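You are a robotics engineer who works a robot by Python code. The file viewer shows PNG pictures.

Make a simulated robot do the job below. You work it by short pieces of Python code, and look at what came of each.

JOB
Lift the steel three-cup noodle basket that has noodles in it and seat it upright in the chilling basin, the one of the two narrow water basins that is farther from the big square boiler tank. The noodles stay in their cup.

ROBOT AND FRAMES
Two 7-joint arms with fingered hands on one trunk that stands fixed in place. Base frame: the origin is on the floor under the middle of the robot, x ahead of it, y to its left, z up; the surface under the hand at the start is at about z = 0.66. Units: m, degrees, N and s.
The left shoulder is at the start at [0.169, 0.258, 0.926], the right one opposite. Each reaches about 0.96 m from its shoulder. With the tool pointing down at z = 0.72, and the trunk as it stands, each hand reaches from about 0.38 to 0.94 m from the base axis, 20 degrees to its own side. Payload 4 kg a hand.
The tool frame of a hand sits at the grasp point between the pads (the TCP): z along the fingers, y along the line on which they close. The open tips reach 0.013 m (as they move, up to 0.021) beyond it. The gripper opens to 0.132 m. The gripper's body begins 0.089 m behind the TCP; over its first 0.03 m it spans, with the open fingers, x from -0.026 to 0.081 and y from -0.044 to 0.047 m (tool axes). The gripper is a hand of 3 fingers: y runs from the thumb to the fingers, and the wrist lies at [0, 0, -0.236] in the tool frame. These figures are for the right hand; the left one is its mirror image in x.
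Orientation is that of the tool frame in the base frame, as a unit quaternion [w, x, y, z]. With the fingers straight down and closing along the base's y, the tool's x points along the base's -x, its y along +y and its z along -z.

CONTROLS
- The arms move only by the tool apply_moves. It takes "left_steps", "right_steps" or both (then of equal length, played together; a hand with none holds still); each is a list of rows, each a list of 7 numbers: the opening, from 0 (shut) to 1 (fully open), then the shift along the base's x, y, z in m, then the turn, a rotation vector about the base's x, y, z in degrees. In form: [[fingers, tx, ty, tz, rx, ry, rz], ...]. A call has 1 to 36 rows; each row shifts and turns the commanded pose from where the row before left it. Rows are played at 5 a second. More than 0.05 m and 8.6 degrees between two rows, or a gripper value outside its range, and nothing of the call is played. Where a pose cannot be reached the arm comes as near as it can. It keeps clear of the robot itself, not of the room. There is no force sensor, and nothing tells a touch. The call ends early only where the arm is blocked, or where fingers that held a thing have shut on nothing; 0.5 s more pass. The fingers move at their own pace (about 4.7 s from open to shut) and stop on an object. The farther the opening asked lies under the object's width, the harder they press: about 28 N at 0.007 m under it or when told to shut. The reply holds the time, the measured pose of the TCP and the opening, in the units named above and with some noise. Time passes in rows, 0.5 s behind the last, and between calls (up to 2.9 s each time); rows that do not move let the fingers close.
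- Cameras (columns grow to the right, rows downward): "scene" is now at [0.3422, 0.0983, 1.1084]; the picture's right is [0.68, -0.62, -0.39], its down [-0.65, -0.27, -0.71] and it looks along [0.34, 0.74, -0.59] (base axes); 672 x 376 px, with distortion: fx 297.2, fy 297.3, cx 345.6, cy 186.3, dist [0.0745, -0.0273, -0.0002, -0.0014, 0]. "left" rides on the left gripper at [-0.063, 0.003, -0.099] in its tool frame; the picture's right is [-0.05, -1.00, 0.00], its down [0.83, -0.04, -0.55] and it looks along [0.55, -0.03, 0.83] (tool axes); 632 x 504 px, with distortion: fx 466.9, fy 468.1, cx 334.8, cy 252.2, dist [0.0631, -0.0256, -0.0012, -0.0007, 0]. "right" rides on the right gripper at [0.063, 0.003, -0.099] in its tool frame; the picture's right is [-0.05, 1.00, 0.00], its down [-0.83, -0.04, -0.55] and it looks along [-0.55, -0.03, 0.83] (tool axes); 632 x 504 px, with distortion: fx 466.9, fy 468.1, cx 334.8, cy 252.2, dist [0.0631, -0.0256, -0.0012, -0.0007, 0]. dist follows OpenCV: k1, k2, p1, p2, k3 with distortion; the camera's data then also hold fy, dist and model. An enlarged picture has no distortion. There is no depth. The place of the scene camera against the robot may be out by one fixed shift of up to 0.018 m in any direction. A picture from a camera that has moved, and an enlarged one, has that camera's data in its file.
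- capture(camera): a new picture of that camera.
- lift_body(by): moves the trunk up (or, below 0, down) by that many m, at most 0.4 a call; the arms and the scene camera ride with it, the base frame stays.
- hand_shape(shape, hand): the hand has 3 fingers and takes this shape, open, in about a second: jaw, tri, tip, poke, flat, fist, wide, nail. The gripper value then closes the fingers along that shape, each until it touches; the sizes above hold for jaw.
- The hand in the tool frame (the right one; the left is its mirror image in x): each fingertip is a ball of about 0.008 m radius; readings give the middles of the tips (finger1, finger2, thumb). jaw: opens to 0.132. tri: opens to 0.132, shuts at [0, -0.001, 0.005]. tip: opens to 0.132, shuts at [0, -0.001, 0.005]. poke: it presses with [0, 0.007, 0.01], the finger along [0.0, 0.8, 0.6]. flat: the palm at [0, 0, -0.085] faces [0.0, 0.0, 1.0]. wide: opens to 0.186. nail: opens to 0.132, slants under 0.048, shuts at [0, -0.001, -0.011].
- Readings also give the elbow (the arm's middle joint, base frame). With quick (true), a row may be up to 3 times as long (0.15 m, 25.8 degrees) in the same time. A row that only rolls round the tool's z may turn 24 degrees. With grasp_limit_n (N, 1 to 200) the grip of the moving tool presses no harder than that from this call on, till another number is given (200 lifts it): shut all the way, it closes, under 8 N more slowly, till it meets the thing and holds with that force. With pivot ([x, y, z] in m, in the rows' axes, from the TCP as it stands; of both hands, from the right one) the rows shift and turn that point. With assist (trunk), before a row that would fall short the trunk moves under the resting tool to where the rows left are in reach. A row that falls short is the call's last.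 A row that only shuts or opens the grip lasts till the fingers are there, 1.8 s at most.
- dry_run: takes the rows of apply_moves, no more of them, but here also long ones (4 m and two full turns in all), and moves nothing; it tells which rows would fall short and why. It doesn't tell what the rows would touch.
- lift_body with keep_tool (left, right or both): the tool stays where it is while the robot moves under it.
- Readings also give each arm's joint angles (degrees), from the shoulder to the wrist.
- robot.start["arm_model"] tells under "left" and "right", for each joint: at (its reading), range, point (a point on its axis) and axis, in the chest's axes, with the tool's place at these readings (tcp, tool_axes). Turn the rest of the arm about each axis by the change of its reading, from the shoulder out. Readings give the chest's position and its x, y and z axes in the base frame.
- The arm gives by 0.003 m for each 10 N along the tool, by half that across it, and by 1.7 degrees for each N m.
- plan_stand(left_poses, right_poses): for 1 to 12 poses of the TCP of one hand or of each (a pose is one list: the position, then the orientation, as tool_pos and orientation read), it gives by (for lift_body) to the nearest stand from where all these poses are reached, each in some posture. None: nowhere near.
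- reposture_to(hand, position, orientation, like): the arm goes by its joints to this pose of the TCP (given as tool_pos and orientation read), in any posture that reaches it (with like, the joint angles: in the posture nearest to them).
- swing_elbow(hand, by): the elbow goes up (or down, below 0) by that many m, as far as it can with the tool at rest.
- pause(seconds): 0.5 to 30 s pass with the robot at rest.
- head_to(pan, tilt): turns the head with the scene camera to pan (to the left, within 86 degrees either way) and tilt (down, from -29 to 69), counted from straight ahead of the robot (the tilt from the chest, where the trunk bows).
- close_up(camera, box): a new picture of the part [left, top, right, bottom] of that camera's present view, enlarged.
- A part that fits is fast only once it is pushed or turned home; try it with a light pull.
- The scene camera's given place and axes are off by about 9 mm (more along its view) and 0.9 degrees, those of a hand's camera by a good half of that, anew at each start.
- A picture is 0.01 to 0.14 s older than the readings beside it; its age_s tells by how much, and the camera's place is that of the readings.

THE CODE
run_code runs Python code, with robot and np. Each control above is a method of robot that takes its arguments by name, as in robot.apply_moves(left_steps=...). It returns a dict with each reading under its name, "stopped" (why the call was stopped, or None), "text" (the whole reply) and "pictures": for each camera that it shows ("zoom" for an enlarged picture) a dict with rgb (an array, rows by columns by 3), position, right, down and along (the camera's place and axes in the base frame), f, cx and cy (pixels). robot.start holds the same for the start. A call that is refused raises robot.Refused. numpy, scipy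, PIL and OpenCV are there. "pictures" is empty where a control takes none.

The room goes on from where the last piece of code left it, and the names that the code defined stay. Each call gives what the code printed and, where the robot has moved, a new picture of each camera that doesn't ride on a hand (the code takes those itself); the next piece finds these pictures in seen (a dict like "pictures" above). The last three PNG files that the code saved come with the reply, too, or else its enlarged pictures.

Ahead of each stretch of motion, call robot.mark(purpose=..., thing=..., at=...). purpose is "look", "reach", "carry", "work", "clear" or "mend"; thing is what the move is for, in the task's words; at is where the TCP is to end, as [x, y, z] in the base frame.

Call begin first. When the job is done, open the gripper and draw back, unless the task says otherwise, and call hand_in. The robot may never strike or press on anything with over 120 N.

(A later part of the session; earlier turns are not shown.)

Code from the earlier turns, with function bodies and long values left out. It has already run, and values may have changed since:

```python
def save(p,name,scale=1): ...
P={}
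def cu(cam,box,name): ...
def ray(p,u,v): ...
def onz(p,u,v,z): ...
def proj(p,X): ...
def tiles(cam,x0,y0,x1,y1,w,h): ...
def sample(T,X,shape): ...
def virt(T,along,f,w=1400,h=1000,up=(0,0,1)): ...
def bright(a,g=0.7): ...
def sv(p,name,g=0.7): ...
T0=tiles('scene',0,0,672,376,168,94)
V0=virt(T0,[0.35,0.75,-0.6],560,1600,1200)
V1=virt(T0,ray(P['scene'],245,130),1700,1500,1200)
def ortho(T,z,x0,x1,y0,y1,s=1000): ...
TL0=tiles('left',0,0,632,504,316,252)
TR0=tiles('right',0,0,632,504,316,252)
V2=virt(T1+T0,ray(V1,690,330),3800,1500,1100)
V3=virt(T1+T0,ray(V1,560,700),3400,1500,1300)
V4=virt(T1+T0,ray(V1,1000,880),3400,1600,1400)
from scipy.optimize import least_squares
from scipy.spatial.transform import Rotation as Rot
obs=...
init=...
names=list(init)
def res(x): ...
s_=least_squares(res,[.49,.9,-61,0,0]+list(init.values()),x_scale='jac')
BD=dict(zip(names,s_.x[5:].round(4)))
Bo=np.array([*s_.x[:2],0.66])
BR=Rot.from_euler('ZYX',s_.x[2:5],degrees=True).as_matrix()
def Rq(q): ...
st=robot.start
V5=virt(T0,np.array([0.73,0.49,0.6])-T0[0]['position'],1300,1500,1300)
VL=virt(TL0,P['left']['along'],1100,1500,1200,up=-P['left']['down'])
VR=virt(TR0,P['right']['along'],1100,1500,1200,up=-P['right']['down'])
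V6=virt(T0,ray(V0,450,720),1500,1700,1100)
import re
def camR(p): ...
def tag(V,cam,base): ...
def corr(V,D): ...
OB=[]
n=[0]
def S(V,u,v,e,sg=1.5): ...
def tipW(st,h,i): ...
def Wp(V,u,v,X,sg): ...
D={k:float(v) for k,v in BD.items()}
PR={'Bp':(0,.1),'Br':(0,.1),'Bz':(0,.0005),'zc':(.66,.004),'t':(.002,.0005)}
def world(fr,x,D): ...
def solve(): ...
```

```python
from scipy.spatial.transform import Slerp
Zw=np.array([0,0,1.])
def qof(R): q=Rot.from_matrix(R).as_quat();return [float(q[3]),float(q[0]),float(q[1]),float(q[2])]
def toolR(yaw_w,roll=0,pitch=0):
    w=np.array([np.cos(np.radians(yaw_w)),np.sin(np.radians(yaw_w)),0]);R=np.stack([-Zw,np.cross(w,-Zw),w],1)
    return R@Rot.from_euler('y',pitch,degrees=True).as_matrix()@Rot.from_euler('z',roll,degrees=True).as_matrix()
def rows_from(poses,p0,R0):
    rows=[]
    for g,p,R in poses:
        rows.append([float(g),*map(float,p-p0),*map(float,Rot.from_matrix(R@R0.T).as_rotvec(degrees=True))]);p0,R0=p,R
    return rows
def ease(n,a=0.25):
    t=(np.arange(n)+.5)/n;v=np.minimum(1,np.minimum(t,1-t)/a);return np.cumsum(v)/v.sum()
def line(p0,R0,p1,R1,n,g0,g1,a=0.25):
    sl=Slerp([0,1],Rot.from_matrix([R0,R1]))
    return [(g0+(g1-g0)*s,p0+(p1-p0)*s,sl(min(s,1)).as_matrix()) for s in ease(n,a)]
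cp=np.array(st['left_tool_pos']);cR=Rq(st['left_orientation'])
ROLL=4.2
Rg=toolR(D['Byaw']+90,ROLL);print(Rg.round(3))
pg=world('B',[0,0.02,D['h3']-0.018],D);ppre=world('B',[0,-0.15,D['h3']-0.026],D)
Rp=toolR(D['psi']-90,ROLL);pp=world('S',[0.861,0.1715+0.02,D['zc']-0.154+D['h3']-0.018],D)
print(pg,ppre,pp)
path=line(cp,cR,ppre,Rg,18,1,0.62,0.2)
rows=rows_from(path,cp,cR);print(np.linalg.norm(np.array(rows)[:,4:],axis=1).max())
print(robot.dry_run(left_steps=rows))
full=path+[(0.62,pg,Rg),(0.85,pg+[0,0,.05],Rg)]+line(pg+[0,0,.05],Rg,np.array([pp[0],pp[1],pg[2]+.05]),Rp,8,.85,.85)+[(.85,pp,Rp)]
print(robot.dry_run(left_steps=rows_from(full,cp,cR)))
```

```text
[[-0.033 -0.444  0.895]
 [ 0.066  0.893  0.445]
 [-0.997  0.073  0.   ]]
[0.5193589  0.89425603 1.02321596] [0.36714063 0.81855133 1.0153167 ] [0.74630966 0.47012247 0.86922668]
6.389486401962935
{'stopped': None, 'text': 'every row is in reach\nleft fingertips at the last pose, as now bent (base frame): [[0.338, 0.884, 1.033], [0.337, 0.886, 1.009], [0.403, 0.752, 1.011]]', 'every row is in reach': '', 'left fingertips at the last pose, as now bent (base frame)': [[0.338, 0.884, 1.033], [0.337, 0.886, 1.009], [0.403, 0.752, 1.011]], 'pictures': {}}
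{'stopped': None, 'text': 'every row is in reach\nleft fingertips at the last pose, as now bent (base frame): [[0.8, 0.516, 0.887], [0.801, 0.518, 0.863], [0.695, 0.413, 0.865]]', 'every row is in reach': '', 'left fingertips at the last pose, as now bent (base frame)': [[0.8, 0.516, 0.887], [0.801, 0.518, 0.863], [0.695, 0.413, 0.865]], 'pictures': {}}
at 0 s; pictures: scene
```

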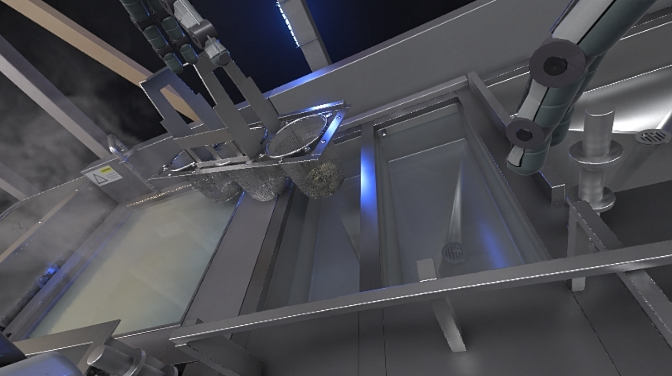

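```python
AM=st['arm_model']['left']
def fk(q,s=st):
    C=np.array(s['chest axes']).T;c=np.array(s['chest position'])
    R=np.eye(3);t=np.zeros(3);pts=[];axs=[]
    for i in range(7):
        p=np.array(AM['point'][i]);a=np.array(AM['axis'][i]);a=a/np.linalg.norm(a)
        pts.append(c+C@(R@p+t));axs.append(C@R@a)
        Ri=Rot.from_rotvec(a*np.radians(q[i]-AM['at'][i])).as_matrix()
        t=R@(p-Ri@p)+t;R=R@Ri
    return c+C@(R@np.array(AM['tcp'])+t),C@R@np.array(AM['tool_axes']).T,np.array(pts),np.array(axs)
def track(q,poses,s=st):
    q=np.array(q,float);rg=np.array(AM['range'])
    for g,p,R in poses:
        for it in range(40):
            x,Rx,pts,axs=fk(q,s)
            e=np.r_[p-x,0.3*Rot.from_matrix(R@Rx.T).as_rotvec()]
            J=np.r_[np.cross(axs,x-pts).T,0.3*axs.T]
            q=np.clip(q+0.5*np.degrees(J.T@np.linalg.solve(J@J.T+1e-4*np.eye(6),e)),rg[:,0],rg[:,1])
        print(q.round(0),'el',pts[3].round(2),'wr',pts[5].round(2),round(np.linalg.norm(e),4))
    return q
print(fk(AM['at'])[:2])
ROLL=-4.2
Rg=toolR(D['Byaw']+90,ROLL);Rp=toolR(D['psi']-90,ROLL)
path=line(cp,cR,ppre,Rg,18,1,0.62,0.2)
full=path+[(0.62,pg,Rg),(0.85,pg+[0,0,.05],Rg)]+line(pg+[0,0,.05],Rg,np.array([pp[0],pp[1],pg[2]+.05]),Rp,8,.85,.85)+[(.85,pp,Rp)]
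track(AM['at'],full);print(robot.dry_run(left_steps=rows_from(full,cp,cR))['text'])
```

```text
(array([0.43754417, 0.48197869, 1.07107709]), array([[-9.99957030e-01, -5.48340000e-04,  4.74909000e-03],
       [-4.86610000e-04,  1.00000659e+00,  1.11670000e-03],
       [-4.75016000e-03,  1.08720000e-03, -9.99963790e-01]]))
[ 53. 127.   1.  90. -53. 115. -90.] el [0.11 0.53 1.13] wr [0.44 0.49 1.3 ] 0.0
[ 57. 125.  -0.  90. -55. 114. -89.] el [0.1  0.53 1.12] wr [0.43 0.5  1.3 ] 0.0
[ 63. 123.  -4.  92. -59. 112. -89.] el [0.09 0.54 1.1 ] wr [0.41 0.51 1.3 ] 0.0
[ 73. 121.  -9.  94. -63. 110. -89.] el [0.07 0.55 1.07] wr [0.38 0.52 1.29] 0.0
[ 84. 120. -16.  96. -67. 107. -90.] el [0.06 0.56 1.04] wr [0.35 0.54 1.28] 0.0
[ 94. 120. -25.  98. -70. 103. -91.] el [0.03 0.56 1.02] wr [0.32 0.56 1.26] 0.0
[103. 123. -33. 100. -72.  98. -93.] el [0.01 0.55 1.  ] wr [0.29 0.57 1.25] 0.0
[110. 126. -39. 101. -73.  92. -95.] el [-0.01  0.55  0.98] wr [0.27 0.59 1.23] 0.0
[117. 129. -46. 103. -74.  85. -97.] el [-0.03  0.54  0.96] wr [0.25 0.6  1.21] 0.0
[122. 131. -51. 104. -76.  79. -99.] el [-0.04  0.53  0.93] wr [0.22 0.62 1.18] 0.0
[ 128.  134.  -57.  104.  -76.   73. -101.] el [-0.05  0.52  0.91] wr [0.21 0.63 1.16] 0.0
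[ 133.  136.  -62.  104.  -77.   67. -104.] el [-0.06  0.51  0.89] wr [0.19 0.65 1.13] 0.0
[ 138.  138.  -66.  104.  -78.   61. -106.] el [-0.06  0.51  0.86] wr [0.18 0.66 1.11] 0.0
[ 144.  140.  -71.  103.  -78.   55. -110.] el [-0.06  0.5   0.84] wr [0.17 0.68 1.08] 0.0
[ 149.  141.  -75.  102.  -77.   49. -113.] el [-0.05  0.5   0.81] wr [0.16 0.69 1.05] 0.0
[ 153.  142.  -78.  101.  -77.   46. -117.] el [-0.04  0.49  0.79] wr [0.16 0.7  1.03] 0.0
[ 156.  142.  -80.  100.  -76.   44. -119.] el [-0.04  0.49  0.78] wr [0.16 0.71 1.02] 0.0
[ 156.  142.  -81.  100.  -76.   43. -119.] el [-0.03  0.49  0.78] wr [0.16 0.71 1.02] 0.0
[ 159.  119.  -94.   78.  -77.   31. -121.] el [0.07 0.57 0.84] wr [0.31 0.79 1.02] 0.0
[ 156.  114.  -87.   75.  -81.   36. -116.] el [0.08 0.58 0.86] wr [0.31 0.79 1.07] 0.0
[ 157.  114.  -88.   77.  -78.   37. -118.] el [0.08 0.58 0.86] wr [0.31 0.78 1.07] 0.0
[ 159.  114.  -92.   80.  -71.   39. -122.] el [0.09 0.58 0.86] wr [0.33 0.76 1.07] 0.0
[ 163.  112.  -98.   83.  -61.   42. -128.] el [0.1  0.58 0.85] wr [0.36 0.74 1.07] 0.0
[ 166.  109. -106.   85.  -51.   44. -134.] el [0.12 0.59 0.86] wr [0.4  0.72 1.07] 0.0
[ 169.  103. -114.   86.  -38.   45. -142.] el [0.14 0.6  0.88] wr [0.45 0.7  1.07] 0.0
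[ 170.   95. -124.   85.  -22.   46. -153.] el [0.18 0.6  0.91] wr [0.51 0.67 1.07] 0.0
[ 167.   87. -128.   83.   -8.   48. -162.] el [0.21 0.6  0.94] wr [0.56 0.65 1.07] 0.0
[ 166.   84. -129.   82.   -4.   49. -165.] el [0.22 0.59 0.96] wr [0.58 0.64 1.07] 0.0
[ 145.   89. -133.   91.   18.   46. -172.] el [0.2  0.6  0.92] wr [0.58 0.64 0.87] 0.1463
every row is in reach
left fingertips at the last pose, as now bent (base frame): [[0.801, 0.518, 0.876], [0.8, 0.516, 0.852], [0.695, 0.413, 0.875]]
at 0 s; pictures: scene
```

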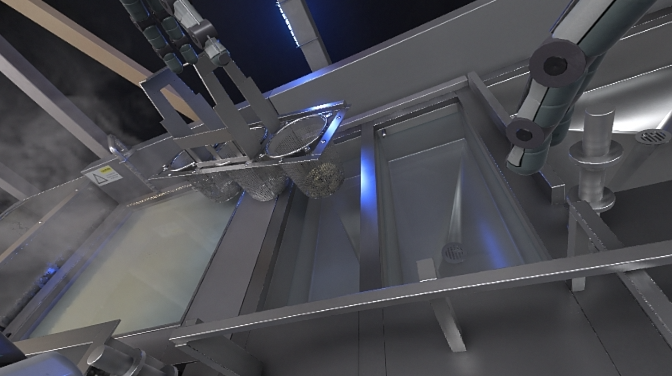

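```python
rg=np.array(AM['range'])
def ik(p,R,ez,q0,s=st):
    def f(q):
        x,Rx,pts,axs=fk(q,s)
        return np.r_[p-x,0.3*Rot.from_matrix(R@Rx.T).as_rotvec(),0.2*(pts[3][2]-ez)]
    r=least_squares(f,np.clip(q0,rg[:,0]+1,rg[:,1]-1),bounds=(rg[:,0],rg[:,1]),xtol=1e-10,ftol=1e-12,gtol=1e-12)
    return r.x,np.linalg.norm(r.fun)
for nm,p,R in [('pre',ppre,Rg),('g',pg,Rg),('over',np.array([pp[0],pp[1],pg[2]+.04]),Rp),('place',pp,Rp)]:
    for ez in [1.0,1.05,1.1,1.15,1.2]:
        q,e=ik(p,R,ez,[60,110,-40,90,-120,-40,-50])
        print(nm,ez,q.round(0),round(e,4),fk(q)[2][3].round(2))
```

```text
pre 1.0 [  99.  147.  -71.  101. -164.  -18.    7.] 0.0384 [-0.08  0.47  1.03]
pre 1.05 [  98.  147.  -71.  101. -164.  -18.    8.] 0.0381 [-0.08  0.47  1.03]
pre 1.1 [  97.  147.  -71.  101. -164.  -18.    8.] 0.0401 [-0.08  0.47  1.04]
pre 1.15 [  96.  147.  -70.  100. -164.  -19.    9.] 0.0442 [-0.08  0.47  1.04]
pre 1.2 [  96.  147.  -70.  100. -164.  -19.    9.] 0.0499 [-0.07  0.47  1.04]
g 1.0 [  81.  129.  -58.   86. -164.  -10.   11.] 0.0124 [0.03 0.54 1.06]
g 1.05 [  80.  129.  -58.   86. -164.  -10.   12.] 0.0029 [0.03 0.54 1.06]
g 1.1 [  68.  132.  -59.   81. -132.  -18.  -12.] 0.0 [0.05 0.53 1.1 ]
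g 1.15 [  50.  138.  -64.   78. -103.  -32.  -25.] 0.0 [0.1  0.51 1.15]
g 1.2 [ 22. 147. -74.  78. -74. -54. -24.] 0.0017 [0.21 0.47 1.19]
over 1.0 [  25.  113.    9.   81. -164.  -51.   14.] 0.0125 [0.21 0.57 1.06]
over 1.05 [  25.  113.    9.   81. -164.  -51.   14.] 0.0027 [0.21 0.57 1.06]
over 1.1 [  24.  121.    1.   78. -150.  -55.    6.] 0.0 [0.22 0.55 1.1 ]
over 1.15 [  19.  134.  -11.   75. -128.  -64.   -4.] 0.0 [0.24 0.51 1.15]
over 1.2 [  12.  147.  -24.   73. -108.  -76.  -10.] 0.0032 [0.28 0.45 1.18]
place 1.0 [   8.  105.    8.   82. -155.  -52.  -11.] 0.0 [0.23 0.59 1.  ]
place 1.05 [   4.  116.   -2.   79. -135.  -59.  -21.] 0.0 [0.26 0.56 1.05]
place 1.1 [  -3.  133.  -16.   77. -111.  -73.  -30.] 0.0 [0.31 0.51 1.1 ]
place 1.15 [-11. 147. -29.  77. -91. -87. -33.] 0.0062 [0.37 0.46 1.12]
place 1.2 [-10. 147. -29.  77. -91. -86. -33.] 0.0159 [0.37 0.46 1.12]
at 0 s; pictures: none, as the robot has not moved
```

```python
print(toolR(27,0,20)[:,2])
for pit in [0,15,30,45]:
  for nm,p,yw in [('pre',world('B',[0,-0.10,D['h3']-0.026],D),35),('g',pg,26.5),('over',np.array([pp[0],pp[1],pg[2]+.04]),-45),('place',pp,-45)]:
    for ez in [0.95,1.0,1.05,1.1]:
        q,e=ik(p,toolR(yw,ROLL,pit),ez,[90,110,-60,90,-30,40,-140])
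        if e<0.003: print(pit,nm,ez,q.round(0),fk(q)[2][3].round(2))
```

```text
[ 0.83727226  0.42661152 -0.34202014]
0 pre 0.95 [ 115.  143.  -84.  105.  -35.    3. -136.] [-0.08  0.49  0.95]
0 g 0.95 [ 112.  122.  -83.   88.   -3.    8. -168.] [0.01 0.56 0.95]
0 over 0.95 [ 162.   85. -126.   83.   -4.   48. -166.] [0.22 0.59 0.95]
15 pre 0.95 [116. 138. -70.  96. -76.  33. -95.] [-0.06  0.51  0.95]
15 pre 1.0 [ 104.  142.  -71.   97.  -61.   24. -102.] [-0.07  0.49  1.  ]
15 pre 1.05 [  93.  146.  -74.  101.  -36.   14. -120.] [-0.07  0.47  1.05]
15 g 0.95 [ 114.  117.  -69.   74.  -64.   35. -114.] [0.04 0.57 0.95]
15 g 1.0 [  96.  122.  -66.   76.  -42.   26. -124.] [0.03 0.56 1.  ]
15 g 1.05 [  81.  128.  -67.   82.  -11.   18. -144.] [0.03 0.54 1.05]
15 g 1.1 [  70.  133.  -66.   88.   25.   14. -172.] [0.04 0.53 1.09]
15 over 0.95 [ 132.   80.  -83.   73.  -33.   62. -144.] [0.25 0.59 0.95]
30 pre 0.95 [117. 129. -60.  88. -84.  59. -91.] [-0.02  0.54  0.95]
30 pre 1.0 [104. 135. -60.  89. -72.  49. -94.] [-0.04  0.52  1.  ]
30 pre 1.05 [ 92. 140. -62.  90. -58.  40. -99.] [-0.04  0.5   1.05]
30 pre 1.1 [  81.  146.  -66.   92.  -38.   31. -110.] [-0.03  0.47  1.1 ]
30 g 0.95 [ 115.  107.  -54.   63.  -84.   62. -106.] [0.1  0.59 0.95]
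30 g 1.0 [  91.  114.  -49.   64.  -65.   52. -109.] [0.07 0.58 1.  ]
30 g 1.05 [  76.  122.  -52.   67.  -44.   43. -116.] [0.07 0.56 1.05]
30 g 1.1 [  63.  130.  -57.   71.  -19.   35. -128.] [0.07 0.54 1.1 ]
30 over 0.95 [ 121.   69.  -55.   62.  -61.   83. -132.] [0.31 0.57 0.95]
30 over 1.0 [ 158.   73. -109.   65.  -40.   73. -138.] [0.27 0.57 1.  ]
30 place 0.95 [ 161.   84. -135.   81.  -31.   54. -155.] [0.23 0.59 0.95]
45 pre 0.95 [118. 117. -49.  77. -94.  84. -92.] [0.04 0.57 0.95]
45 pre 1.0 [101. 124. -48.  77. -80.  73. -92.] [0.01 0.55 1.  ]
45 pre 1.05 [ 88. 132. -51.  78. -66.  64. -95.] [0.   0.53 1.05]
45 pre 1.1 [  77.  139.  -56.   80.  -50.   55. -101.] [0.  0.5 1.1]
45 g 0.95 [ 170.   90.  -84.   49. -114.   89. -109.] [0.18 0.6  0.95]
45 g 1.0 [  71.  103.  -12.   49.  -86.   77. -108.] [0.14 0.59 1.  ]
45 g 1.05 [  61.  115.  -28.   50.  -60.   67. -111.] [0.12 0.57 1.05]
45 g 1.1 [  51.  125.  -42.   53.  -33.   58. -118.] [0.12 0.55 1.1 ]
45 over 0.95 [ 118.   51.  -22.   52. -101.  109. -129.] [0.39 0.51 0.95]
45 over 1.0 [ 140.   63.  -74.   53.  -68.   94. -131.] [0.34 0.55 1.  ]
45 over 1.05 [ -13.  118.   59.   55.  -44.   84. -136.] [0.3  0.55 1.05]
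45 over 1.1 [   5.  125.   24.   59.  -22.   77. -144.] [0.28 0.53 1.1 ]
45 place 0.95 [ 136.   79. -100.   75.  -54.   68. -139.] [0.26 0.58 0.95]
45 place 1.0 [ 170.   75. -143.   76.  -40.   62. -145.] [0.26 0.58 0.99]
45 place 1.05 [   7.  115.    7.   79.  -22.   56. -155.] [0.25 0.56 1.05]
45 place 1.1 [  11.  125.   -8.   83.   -3.   52. -166.] [0.26 0.54 1.1 ]
at 0 s; pictures: none, as the robot has not moved
```

```python
from scipy.spatial import cKDTree
def basket_pts():
    Pn=[]
    for sg in (-1,1):
        for z in np.arange(.156,.381,.008):
            hw=np.interp(z,[.156,.294,.295,.38],[.076,.071,.058,.044])
            Pn+=[[sg*.096,w,z] for w in np.linspace(-hw,hw,15)]
        Pn+=[[sg*u,w,.379] for u in np.linspace(.067,.096,5) for w in np.linspace(-.044,.044,10)]
    Pn+=[[u,-.076,.248] for u in np.linspace(-.096,.096,20)]
    Pn+=[[u,w,.165] for u in np.linspace(-.302,.302,50) for w in np.linspace(-.103,.103,15)]
    return np.array(Pn)
BP=basket_pts();tree=cKDTree(np.array([world('B',x,D) for x in BP]))
def hand_pts(ty=.102,tz=-.013):
    H=[[x,s*(.03+(ty-.03)*t),-.095+(tz+.095)*t] for t in np.linspace(0,1,8) for x,s in [(-.012,1),(.012,1),(0,-1)]]
    H+=[[x,y,z] for x in(-.08,.026) for y in(-.045,.045) for z in(-.09,-.14)]
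    return np.array(H)
q0=np.array(AM['at'])
for loc,yw in [([0,-.10,.354],26.5),([0,-.11,.36],35),([0,-.11,.40],35),([0.02,-.11,.42],40),([0.0,-.10,.44],26.5)]:
  for ez in (1.1,1.13):
    p=world('B',loc,D);q,e=ik(p,toolR(yw,ROLL),ez,[60,130,-60,90,-120,-30,-30])
    cl=[];tr=[]
    for t in np.linspace(0,1,21):
        x,R,pts,_=fk(q0+(q-q0)*t);cl.append(tree.query(x+hand_pts()@R.T)[0].min());tr.append(x)
    print(loc,yw,ez,q.round(0),round(e,4),'clear',round(min(cl),3),np.argmin(cl),np.array(tr)[5:16:5].round(2).tolist())
```

```text
[0, -0.1, 0.354] 26.5 1.1 [  86.  147.  -69.   98. -143.  -18.   -6.] 0.0043 clear 0.03 18 [[0.51, 0.65, 1.05], [0.51, 0.8, 1.08], [0.47, 0.86, 1.09]]
[0, -0.1, 0.354] 26.5 1.13 [  83.  147.  -70.   97. -136.  -21.  -11.] 0.009 clear 0.024 18 [[0.52, 0.64, 1.05], [0.52, 0.79, 1.07], [0.47, 0.86, 1.08]]
[0, -0.11, 0.36] 35 1.1 [  92.  147.  -67.  105. -146.   -3.   -7.] 0.0162 clear 0.026 18 [[0.5, 0.64, 1.05], [0.49, 0.78, 1.08], [0.45, 0.85, 1.08]]
[0, -0.11, 0.36] 35 1.13 [  91.  147.  -68.  104. -142.   -4.  -10.] 0.0197 clear 0.024 18 [[0.5, 0.63, 1.05], [0.49, 0.78, 1.07], [0.45, 0.85, 1.08]]
[0, -0.11, 0.4] 35 1.1 [  89.  147.  -63.  104. -159.   -2.   10.] 0.0262 clear 0.05 20 [[0.5, 0.65, 1.06], [0.49, 0.79, 1.1], [0.45, 0.86, 1.12]]
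[0, -0.11, 0.4] 35 1.13 [  88.  147.  -62.  103. -158.   -2.    9.] 0.0279 clear 0.049 20 [[0.5, 0.65, 1.06], [0.49, 0.79, 1.1], [0.45, 0.86, 1.12]]
[0.02, -0.11, 0.42] 40 1.1 [ 97. 147. -65. 104. -86.   8. -69.] 0.013 clear 0.074 20 [[0.49, 0.57, 1.06], [0.51, 0.68, 1.07], [0.47, 0.77, 1.08]]
[0.02, -0.11, 0.42] 40 1.13 [ 96. 147. -64. 103. -86.   8. -68.] 0.0185 clear 0.072 20 [[0.49, 0.57, 1.06], [0.51, 0.68, 1.07], [0.48, 0.77, 1.08]]
[0.0, -0.1, 0.44] 26.5 1.1 [  84.  147.  -59.   95. -164.  -17.   20.] 0.0173 clear 0.066 20 [[0.51, 0.66, 1.07], [0.5, 0.81, 1.15], [0.47, 0.86, 1.18]]
[0.0, -0.1, 0.44] 26.5 1.13 [  83.  147.  -59.   95. -164.  -18.   20.] 0.0185 clear 0.066 20 [[0.51, 0.66, 1.07], [0.51, 0.81, 1.15], [0.47, 0.86, 1.18]]
at 0 s; pictures: none, as the robot has not moved
```

```python
def hand_pts(ty=.102,tz=-.013):
    H=[[x,s*(.03+(ty-.03)*t),-.095+(tz+.095)*t] for t in np.linspace(0,1,8) for x,s in [(-.012,1),(.012,1),(0,-1)]]
    H+=[[x,y,z] for x in(-.08,.035) for y in(-.045,0,.045) for z in(-.09,-.12,-.15,-.19,-.23)]
    return np.array(H)
for loc,yw in [([0,-.03,.47],26.5),([0,-.03,.47],15),([0,-.04,.49],15),([0.05,-.03,.48],15),([0.1,-.02,.48],10),([0.2,-.02,.47],5),([0,0,.48],20)]:
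  for ez in (1.14,1.17):
    p=world('B',loc,D);q,e=ik(p,toolR(yw,ROLL),ez,[60,130,-60,90,-120,-30,-30])
    cl=[];tr=[]
    for t in np.linspace(0,1,41):
        x,R,pts,_=fk(q0+(q-q0)*t);cl.append(tree.query(x+hand_pts()@R.T)[0].min());tr.append(x)
    print(loc,yw,ez,q.round(0),round(e,4),'clear',round(min(cl),3),np.argmin(cl),np.array(tr)[10:41:10].round(2).tolist())
```

```text
[0, -0.03, 0.47] 26.5 1.14 [  68.  144.  -51.   85. -158.  -17.   22.] 0.0 clear 0.071 40 [[0.53, 0.66, 1.07], [0.54, 0.81, 1.14], [0.52, 0.87, 1.19], [0.47, 0.87, 1.13]]
[0, -0.03, 0.47] 26.5 1.17 [  60.  147.  -56.   81. -136.  -24.    6.] 0.0006 clear 0.056 16 [[0.54, 0.65, 1.06], [0.55, 0.81, 1.11], [0.53, 0.87, 1.16], [0.47, 0.87, 1.13]]
[0, -0.03, 0.47] 15 1.14 [  64.  141.  -55.   73. -147.  -38.   13.] 0.0 clear 0.06 13 [[0.55, 0.67, 1.07], [0.56, 0.84, 1.15], [0.53, 0.89, 1.2], [0.47, 0.87, 1.13]]
[0, -0.03, 0.47] 15 1.17 [  53.  144.  -61.   70. -128.  -45.    4.] 0.0 clear 0.034 14 [[0.56, 0.67, 1.05], [0.58, 0.84, 1.11], [0.54, 0.9, 1.17], [0.47, 0.87, 1.13]]
[0, -0.04, 0.49] 15 1.14 [  65.  142.  -53.   73. -153.  -38.   18.] 0.0 clear 0.07 12 [[0.55, 0.67, 1.08], [0.55, 0.84, 1.17], [0.52, 0.88, 1.22], [0.47, 0.87, 1.15]]
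[0, -0.04, 0.49] 15 1.17 [  56.  145.  -59.   70. -134.  -44.    9.] 0.0 clear 0.047 13 [[0.56, 0.67, 1.06], [0.57, 0.84, 1.14], [0.53, 0.89, 1.19], [0.47, 0.87, 1.15]]
[0.05, -0.03, 0.48] 15 1.14 [  68.  143.  -50.   83. -154.  -29.   18.] 0.0 clear 0.075 13 [[0.54, 0.66, 1.08], [0.56, 0.8, 1.16], [0.54, 0.84, 1.21], [0.5, 0.83, 1.14]]
[0.05, -0.03, 0.48] 15 1.17 [  60.  147.  -54.   80. -136.  -35.    8.] 0.0001 clear 0.056 14 [[0.55, 0.65, 1.06], [0.57, 0.8, 1.13], [0.55, 0.85, 1.18], [0.5, 0.83, 1.14]]
[0.1, -0.02, 0.48] 10 1.14 [  68.  143.  -47.   86. -154.  -29.   18.] 0.0 clear 0.075 13 [[0.54, 0.65, 1.08], [0.57, 0.78, 1.16], [0.57, 0.81, 1.21], [0.53, 0.79, 1.14]]
[0.1, -0.02, 0.48] 10 1.17 [  60.  147.  -51.   84. -137.  -35.    8.] 0.0 clear 0.058 14 [[0.55, 0.64, 1.07], [0.58, 0.78, 1.13], [0.58, 0.82, 1.19], [0.53, 0.79, 1.14]]
[0.2, -0.02, 0.47] 5 1.14 [  70.  143.  -41.   99. -154.  -22.   19.] 0.0 clear 0.071 40 [[0.54, 0.63, 1.07], [0.58, 0.73, 1.15], [0.6, 0.74, 1.19], [0.57, 0.7, 1.13]]
[0.2, -0.02, 0.47] 5 1.17 [  64.  147.  -44.   96. -139.  -26.    8.] 0.0012 clear 0.07 16 [[0.55, 0.62, 1.07], [0.59, 0.73, 1.13], [0.6, 0.74, 1.18], [0.57, 0.7, 1.13]]
[0, 0, 0.48] 20 1.14 [  62.  139.  -49.   73. -153.  -29.   18.] 0.0 clear 0.063 14 [[0.55, 0.67, 1.07], [0.56, 0.83, 1.15], [0.54, 0.89, 1.2], [0.5, 0.89, 1.14]]
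[0, 0, 0.48] 20 1.17 [  51.  143.  -55.   70. -131.  -36.    7.] 0.0 clear 0.037 14 [[0.56, 0.66, 1.06], [0.58, 0.83, 1.11], [0.55, 0.9, 1.17], [0.5, 0.89, 1.14]]
at 0 s; pictures: none, as the robot has not moved
```

```python
pA=world('B',[0,-.03,.465],D)
Rm=Slerp([0,1],Rot.from_matrix([cR,Rg]))(0.55).as_matrix()
for pm in [np.array([0.48,0.72,1.13])]:
    path1=line(cp,cR,pm,Rm,14,1,0.42,0.2)
    qm=track(q0,path1[1::2])
    for ez in (1.14,1.15,1.16):
        qA,e=ik(pA,Rg,ez,[60,130,-60,90,-120,-30,-30])
        cl=[];tr=[]
        for t in np.linspace(0,1,41):
            x,R,pts,_=fk(qm+(qA-qm)*t);cl.append(tree.query(x+hand_pts(.05,.01)@R.T)[0].min());tr.append(x)
        print(ez,qA.round(0),round(e,4),'clear',round(min(cl),3),np.argmin(cl),np.array(tr)[0:41:8].round(2).tolist())
qA,e=ik(pA,Rg,1.15,[60,130,-60,90,-120,-30,-30])
up=np.array([0,0,.04]);pov=np.array([pp[0],pp[1],pg[2]+.04])
_=track(qA,line(pA,Rg,pg,Rg,3,0,0)+line(pg+up,Rg,pov,Rp,6,0,0)+line(pov,Rp,pp,Rp,4,0,0))
print(robot.dry_run(left_steps=rows_from(path1,cp,cR))['text'])
```

```text
[ 55. 126.   1.  88. -55. 114. -90.] el [0.11 0.53 1.12] wr [0.43 0.5  1.31] 0.0
[ 61. 124.  -2.  86. -60. 111. -93.] el [0.1  0.54 1.1 ] wr [0.41 0.53 1.31] 0.0
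[ 67. 121.  -5.  84. -66. 106. -95.] el [0.09 0.55 1.08] wr [0.38 0.56 1.31] 0.0
[ 75. 119.  -9.  82. -71. 101. -97.] el [0.08 0.56 1.06] wr [0.35 0.59 1.31] 0.0
[ 82. 116. -13.  80. -75.  95. -99.] el [0.07 0.57 1.04] wr [0.33 0.62 1.3 ] 0.0
[  90.  114.  -18.   79.  -79.   89. -100.] el [0.07 0.57 1.02] wr [0.31 0.65 1.29] 0.0
[  92.  114.  -21.   78.  -80.   86. -101.] el [0.07 0.57 1.01] wr [0.31 0.66 1.28] 0.0
1.14 [  68.  144.  -52.   85. -156.  -18.   19.] 0.0 clear 0.073 40 [[0.48, 0.72, 1.13], [0.49, 0.82, 1.13], [0.47, 0.89, 1.16], [0.47, 0.91, 1.19], [0.48, 0.9, 1.18], [0.47, 0.87, 1.13]]
1.15 [  65.  145.  -54.   83. -147.  -20.   13.] 0.0 clear 0.073 40 [[0.48, 0.72, 1.13], [0.49, 0.82, 1.13], [0.48, 0.89, 1.16], [0.47, 0.91, 1.18], [0.48, 0.9, 1.17], [0.47, 0.87, 1.13]]
1.16 [  62.  146.  -55.   82. -139.  -22.    8.] 0.0 clear 0.073 40 [[0.48, 0.72, 1.13], [0.49, 0.82, 1.13], [0.48, 0.89, 1.15], [0.48, 0.92, 1.17], [0.48, 0.9, 1.17], [0.47, 0.87, 1.13]]
[  68.  141.  -54.   84. -148.  -18.    9.] el [0.03 0.49 1.13] wr [0.28 0.77 1.1 ] 0.0
[  72.  135.  -56.   84. -149.  -15.    4.] el [0.03 0.52 1.1 ] wr [0.29 0.78 1.05] 0.0
[  75.  130.  -58.   83. -150.  -13.    1.] el [0.04 0.53 1.08] wr [0.31 0.79 1.02] 0.0
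[  69.  134.  -52.   83. -149.  -18.    6.] el [0.04 0.52 1.11] wr [0.32 0.78 1.06] 0.0
[  68.  133.  -48.   88. -150.  -27.    6.] el [0.05 0.52 1.11] wr [0.35 0.75 1.06] 0.0
[  65.  129.  -41.   89. -152.  -34.    7.] el [0.07 0.54 1.1 ] wr [0.4  0.72 1.06] 0.0
[  56.  122.  -28.   88. -156.  -41.   10.] el [0.12 0.55 1.09] wr [0.47 0.69 1.06] 0.0
[  36.  115.   -4.   83. -161.  -48.   13.] el [0.18 0.57 1.07] wr [0.55 0.65 1.06] 0.0
[  25.  115.    7.   80. -161.  -52.   13.] el [0.21 0.56 1.07] wr [0.58 0.64 1.06] 0.0
[  25.  112.    6.   82. -161.  -51.   10.] el [0.21 0.57 1.06] wr [0.58 0.64 1.03] 0.0
[  23.  107.    5.   84. -162.  -49.    4.] el [0.21 0.58 1.02] wr [0.58 0.64 0.97] 0.0
[  15.  102.    8.   85. -163.  -49.   -2.] el [0.22 0.59 0.99] wr [0.58 0.64 0.9 ] 0.0
[   8.  100.   13.   84. -163.  -49.   -6.] el [0.22 0.59 0.98] wr [0.58 0.64 0.87] 0.0
every row is in reach
left fingertips at the last pose, as now bent (base frame): [[0.47, 0.792, 1.141], [0.455, 0.789, 1.122], [0.502, 0.647, 1.124]]
at 0 s; pictures: scene
```

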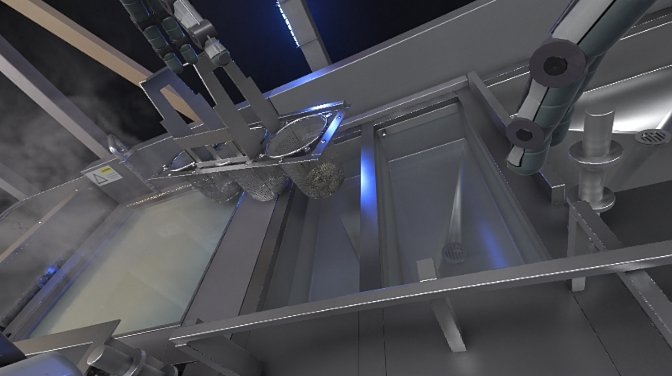

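```python
robot.mark(purpose='reach',thing='noodle basket',at=[float(x) for x in pg])
rw=robot.hand_shape(shape='wide',hand='left');print(rw['text'])
def go(poses,**kw):
    global cp,cR,last,cg
    last=robot.apply_moves(left_steps=rows_from(poses,cp,cR),**kw)
    cg,cp,cR=poses[-1]
    print('stopped',last['stopped'])
    print('\n'.join(l for l in last['text'].split('\n') if not l.startswith('right_')))
    print('err',(np.array(last['left_tool_pos'])-cp).round(4),Rot.from_matrix(Rq(last['left_orientation'])@cR.T).as_rotvec(degrees=True).round(2))
    return last
pm=np.array([0.47,0.69,1.13])
r1=go(line(cp,cR,pm,Rm,14,1,0.42,0.2))
pl=robot.capture(camera='left')['pictures']['left'];save(pl,'l1.png',2)
```

```text
clock: 0.9
left_tool_pos: [0.4445, 0.4843, 1.067]
left_orientation: [-0.001, 0.001, 1.0, -0.001]
left_grip_width: 0.1841
left_shape: wide
left_fingertips: [[-0.012, 0.0995, -0.0112], [0.0126, 0.0991, -0.011], [-0.0002, -0.1015, -0.0157]]
left_joint angles: [53.8, 127.4, 1.5, 89.9, -52.2, 115.7, -89.0]
left_elbow: [0.1134, 0.5279, 1.1266]
right_tool_pos: [0.4828, 0.078, 0.9863]
right_orientation: [-0.001, 0.0, 1.0, 0.0]
right_grip_width: 0.1318
right_shape: jaw
right_fingertips: [[0.0124, 0.0741, 0.0052], [-0.0115, 0.074, 0.0051], [-0.0002, -0.0753, 0.005]]
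right_joint angles: [138.6, 6.2, -60.0, 101.6, 117.7, -115.2, 16.9]
right_elbow: [0.4835, -0.2685, 1.0564]
trunk travel left (down, up): [-0.013, 0.449]
chest position: [0.1387, 0.0017, 0.9445]
chest axes: [[0.8701, -0.0011, -0.4929], [0.0001, 1.0, -0.0021], [0.4929, 0.0018, 0.8701]]
head pan, tilt: [51.8, 20.0]
stopped None
clock: 4.2
left_tool_pos: [0.4705, 0.6891, 1.1285]
left_orientation: [0.414, -0.114, 0.9, 0.08]
left_grip_width: 0.0774
left_shape: wide
left_fingertips: [[-0.0121, 0.0446, 0.005], [0.012, 0.0461, 0.0052], [0.0002, -0.049, 0.0044]]
left_joint angles: [91.8, 122.8, -25.4, 84.9, -70.8, 81.0, -98.1]
left_elbow: [0.0283, 0.5534, 1.0328]
left joints allow a turn about the tool's z of: [70.0, -280.0]
trunk travel left (down, up): [-0.013, 0.449]
chest position: [0.1384, 0.0022, 0.9445]
chest axes: [[0.8705, -0.0012, -0.4921], [0.0, 1.0, -0.0025], [0.4921, 0.0022, 0.8705]]
head pan, tilt: [51.8, 20.0]
err [ 0.0005 -0.0009 -0.0015] [-0.22 -0.12  0.27]
at 4 s; pictures: scene, l1.png
```

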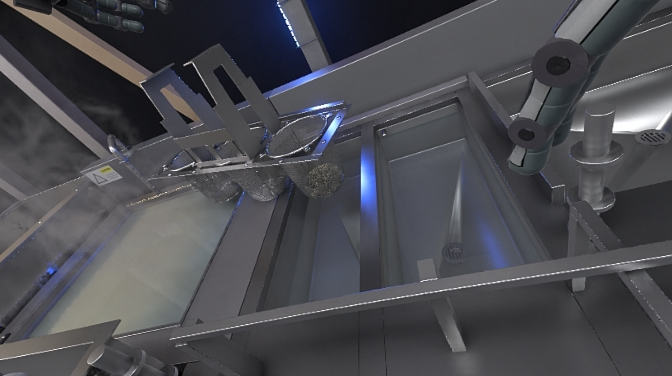

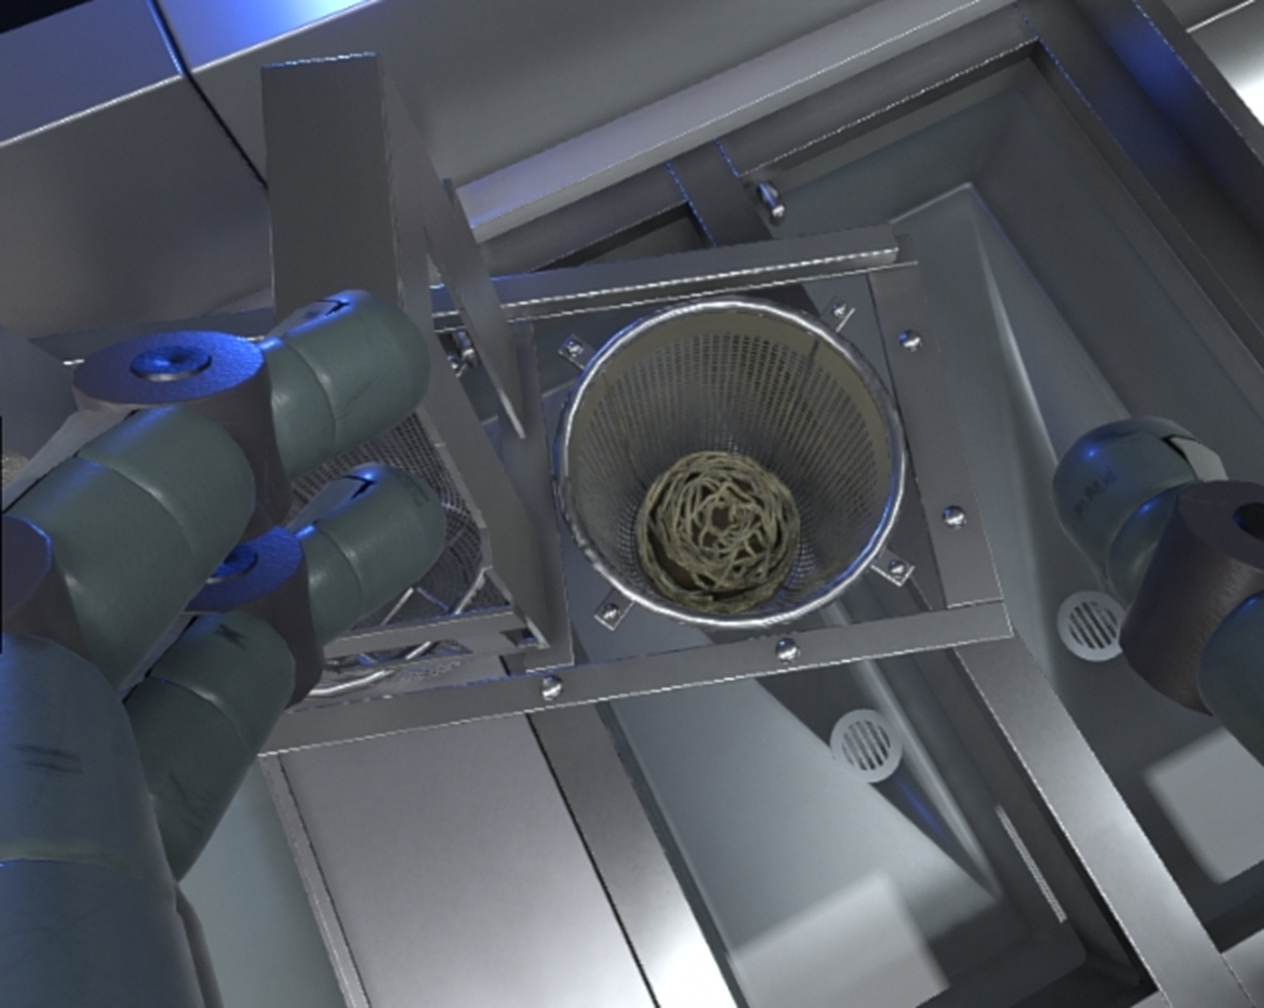

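```python
def handview(name,g=0.7):
    b=robot.capture(camera='left')['pictures']['left']
    T=tiles('left',0,0,632,504,316,252)
    V=virt(T,T[0]['along'],1100,1500,1200,up=-T[0]['down']);tag(V,'l',T[0]);sv(V,name,g);return V
VL1=handview('vl1.png')
T2=tiles('scene',30,0,300,150,100,56)
V7=tag(virt(T2,ray(T2[0],*proj(T2[0],ray(P['scene'],165,55)+T2[0]['position'])[0,:2]),3000,1600,1200),'s',T2[0]);sv(V7,'v7.png')
print([proj(corr(V7,D),tipW(r1,'left',i)).round(1) for i in range(3)],[proj(corr(VL1,D),tipW(r1,'left',i)).round(1) for i in range(3)])
for e in ['L,-W,hf','L,W,hf','p-fl,w4,h3','p+t,w4,h3','s+q,-q,hr']: print(e,proj(corr(VL1,D),world('B',eval(e,{},D),D)).round(1))
```

```text
[array([[8.305e+02, 3.014e+02, 7.000e-01]]), array([[7.618e+02, 3.857e+02, 6.000e-01]]), array([[1.0119e+03, 3.4550e+02, 6.0000e-01]])] [array([[3.918e+02, 4.240e+02, 1.000e-01]]), array([[4.054e+02, 6.183e+02, 1.000e-01]]), array([[1.2671e+03, 5.7440e+02, 1.0000e-01]])]
L,-W,hf [[1.1346e+03 7.4000e+02 4.0000e-01]]
L,W,hf [[1.0179e+03 2.7440e+02 5.0000e-01]]
p-fl,w4,h3 [[2.543e+02 7.250e+01 2.000e-01]]
p+t,w4,h3 [[3.885e+02 5.520e+01 2.000e-01]]
s+q,-q,hr [[1.0023e+03 6.6020e+02 4.0000e-01]]
at 4 s; pictures: vl1.png, v7.png
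```

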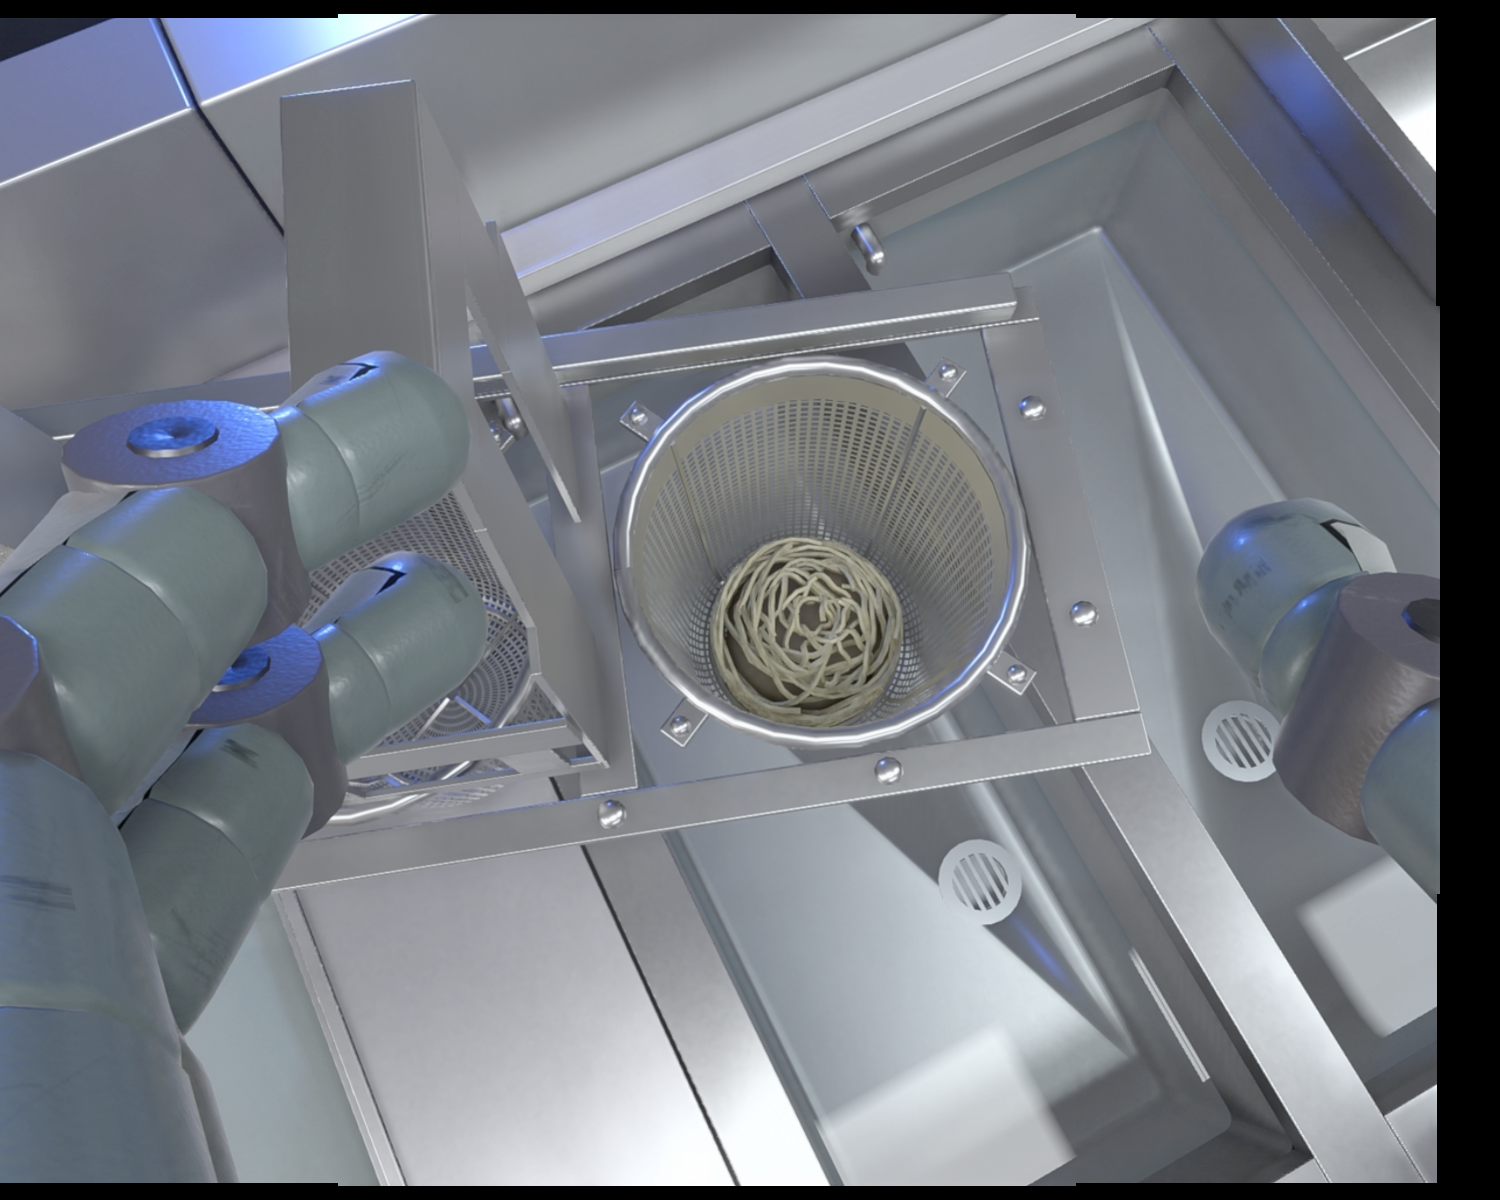

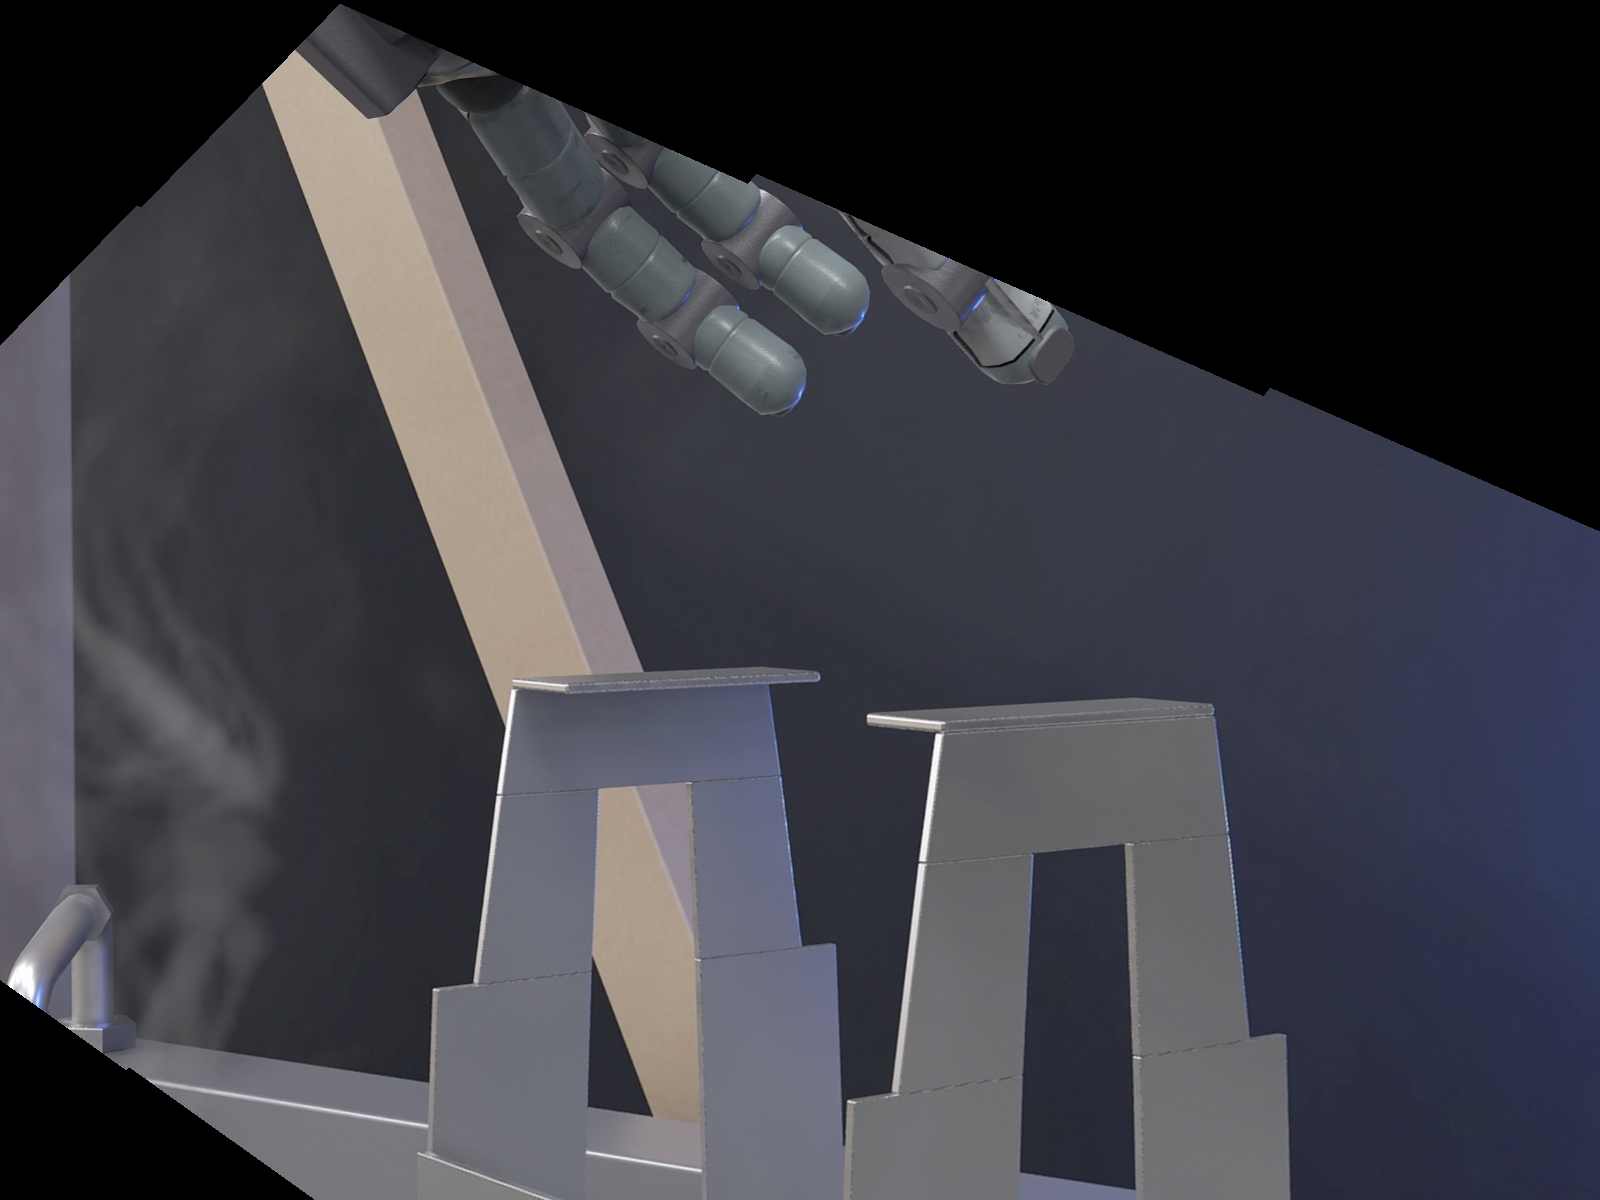

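```python
def Bo_(V,u,v,e,sg=2.5,fr='B'): OB.append((V,u,v,fr,e,sg))
for u,v,e in [(1150,750,'L,-W,hf'),(1031,286,'L,W,hf'),(281,98,'p-fl,w4,h3'),(413,80,'p+t,w4,h3'),(1016,675,'s+q,-q,hr'),(947,372,'s+q,q,hr'),(638,416,'s-q,q,hr'),(681,726,'s-q,-q,hr'),(496,222,'p+t,w1,h1'),(541,673,'p+t,-w1,h1')]: Bo_(VL1,u,v,e)
for u,v,e in [(513,680,'-p-t,-w4,h3'),(568,685,'-p+fl,-w4,h3'),(819,672,'-p+fl,w4,h3'),(868,714,'p-fl,-w4,h3'),(944,722,'p+t,-w4,h3'),(1213,704,'p+t,w4,h3')]: Bo_(V7,u,v,e,4)
S(VL1,1176,64,'af,b3,zc');S(VL1,831,218,'af,b2,zc');S(VL1,772,247,'af,b1,zc');S(VL1,1385,1116,'an,b2,zc');S(VL1,1314,1156,'an,b1,zc');S(VL1,584,847,'?,bg,zc');S(VL1,736,1183,'?,bg,zc')
S(VL1,1243,741,'drain_a,drain_b,drain_z',2.5)
S(VL1,1099,230,'fc_a,fc_b,fc_z',3);S(V5,905,484,'fc_a,fc_b,fc_z',3)
S(VL1,875,262,'noz_a,noz_b,noz_z',3);S(V5,602,367,'noz_a,noz_b,noz_z',3)
Wp(V7,833,298,tipW(r1,'left',0),6);Wp(V7,769,378,tipW(r1,'left',1),6)
Wp(VL1,388,432,tipW(r1,'left',0),10);Wp(VL1,418,620,tipW(r1,'left',1),10);Wp(VL1,1280,578,tipW(r1,'left',2),12)
solve()
Rg=toolR(D['Byaw']+90,ROLL);pA=world('B',[0,-.03,.465],D)
qm=np.array(r1['left_joint angles'])
qA,e=ik(pA,Rg,1.15,[60,130,-60,90,-120,-30,-30])
cl=[];tr=[]
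for t in np.linspace(0,1,41):
    x,R,pts,_=fk(qm+(qA-qm)*t);cl.append(tree.query(x+hand_pts(.05,.01)@R.T)[0].min());tr.append(x)
print(pA,qA.round(0),round(e,4),'clear',round(min(cl),3),np.argmin(cl),np.array(tr)[0:41:8].round(2).tolist())
```

```text
res s (1636, 414, 'S', 'x8,b0,zc', 1.5) [0.8 2. ]
res l (614, 432, 'S', 'an,b0,zc', 1.5) [0.6 2. ]
res l (1099, 230, 'S', 'fc_a,fc_b,fc_z', 3) [ 1.4 -2.3]
res s (905, 484, 'S', 'fc_a,fc_b,fc_z', 3) [-2.1  2.1]
L 0.2982±0.0008; W 0.1016±0.0004; hf 0.1574±0.0009; p 0.0933±0.0004; t 0.0024±0.0004; w1 0.0697±0.0003; w0 0.0192±0.0003; w2 0.0567±0.0005; w3 0.0489±0.0004; w4 0.0432±0.0003; h1 0.2927±0.0011; h2 0.3455±0.0011; h3 0.3780±0.0012; fl 0.0265±0.0005; pb 0.0944±0.0005; wb 0.0752±0.0004; tb 0.0026±0.0007; hb1 0.2475±0.0010; hb0 0.2164±0.0010; rb 0.0367±0.0010; s 0.1891±0.0005; q 0.0649±0.0002; hr 0.1625±0.0009; w0f 0.0241±0.0005; w0t 0.0162±0.0004; w1f 0.0751±0.0005; hf2 0.1589±0.0009; Bx 0.4984±0.0008; By 0.8757±0.0011; Byaw -63.3860±0.0940; Bp -0.0405±0.0702; Br -0.0227±0.0726; Bz 0.0003±0.0005; psi 44.8760±0.0588; zc 0.6621±0.0014; s_t0 0.0123±0.0007; s_r0 0.0061±0.0012; s_t1 0.0065±0.0008; s_r1 0.0006±0.0014; s_t2 0.0060±0.0011; s_r2 0.0032±0.0010; l_t0 -0.0085±0.0007; l_r0 0.0092±0.0019; l_t1 0.0005±0.0005; l_r1 0.0008±0.0024; l_t2 0.0048±0.0007; l_r2 -0.0054±0.0011; r_t0 -0.0016±0.0012; r_r0 -0.0117±0.0032; r_t1 0.0008±0.0012; r_r1 -0.0099±0.0034; r_t2 -0.0087±0.0015; r_r2 0.0043±0.0025; af 1.1386±0.0023; b2 0.0485±0.0008; b3 0.2973±0.0010; b1 0.0084±0.0009; b0 -0.1998±0.0012; bg -0.2396±0.0013; an 0.5815±0.0010; boil_a 0.5912±0.0015; boil_b -0.3793±0.0030; boil_z 0.6626±0.0029; rack_a 0.5246±0.0011; rack_b -0.3218±0.0022; rack_z 0.8107±0.0017; postl_a 0.4665±0.0011; postl_b -0.2913±0.0020; postl_z 0.8294±0.0016; rail_a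 0.4670±0.0010; rail_b -0.1698±0.0015; rail_z 0.8299±0.0014; drain_a 0.7517±0.0021; drain_b 0.1723±0.0014; drain_z 0.4901±0.0033; sdrain_a 0.9442±0.0417; sdrain_b 0.6456±0.0303; sdrain_z 0.5051±0.0395; bar1_a 0.6937±0.0109; bar1_b 0.3431±0.0043; bar1_z 0.6879±0.0120; bar2_a 0.6910±0.0111; bar2_b 0.3580±0.0049; bar2_z 0.6910±0.0122; postr_a 0.6334±0.0087; postr_b 0.3615±0.0045; postr_z 0.8540±0.0067; fc_a 1.1305±0.0044; fc_b 0.2901±0.0026; fc_z 0.5139±0.0044; noz_a 1.1192±0.0037; noz_b 0.0727±0.0018; noz_z 0.6272±0.0034
[0.47154672 0.86265223 1.12738535] [  67.  146.  -53.   86. -149.  -18.   14.] 0.0 clear 0.076 40 [[0.46, 0.69, 1.13], [0.47, 0.79, 1.14], [0.47, 0.86, 1.16], [0.47, 0.89, 1.18], [0.47, 0.89, 1.18], [0.47, 0.86, 1.13]]
at 4 s; pictures: none, as the robot has not moved
```

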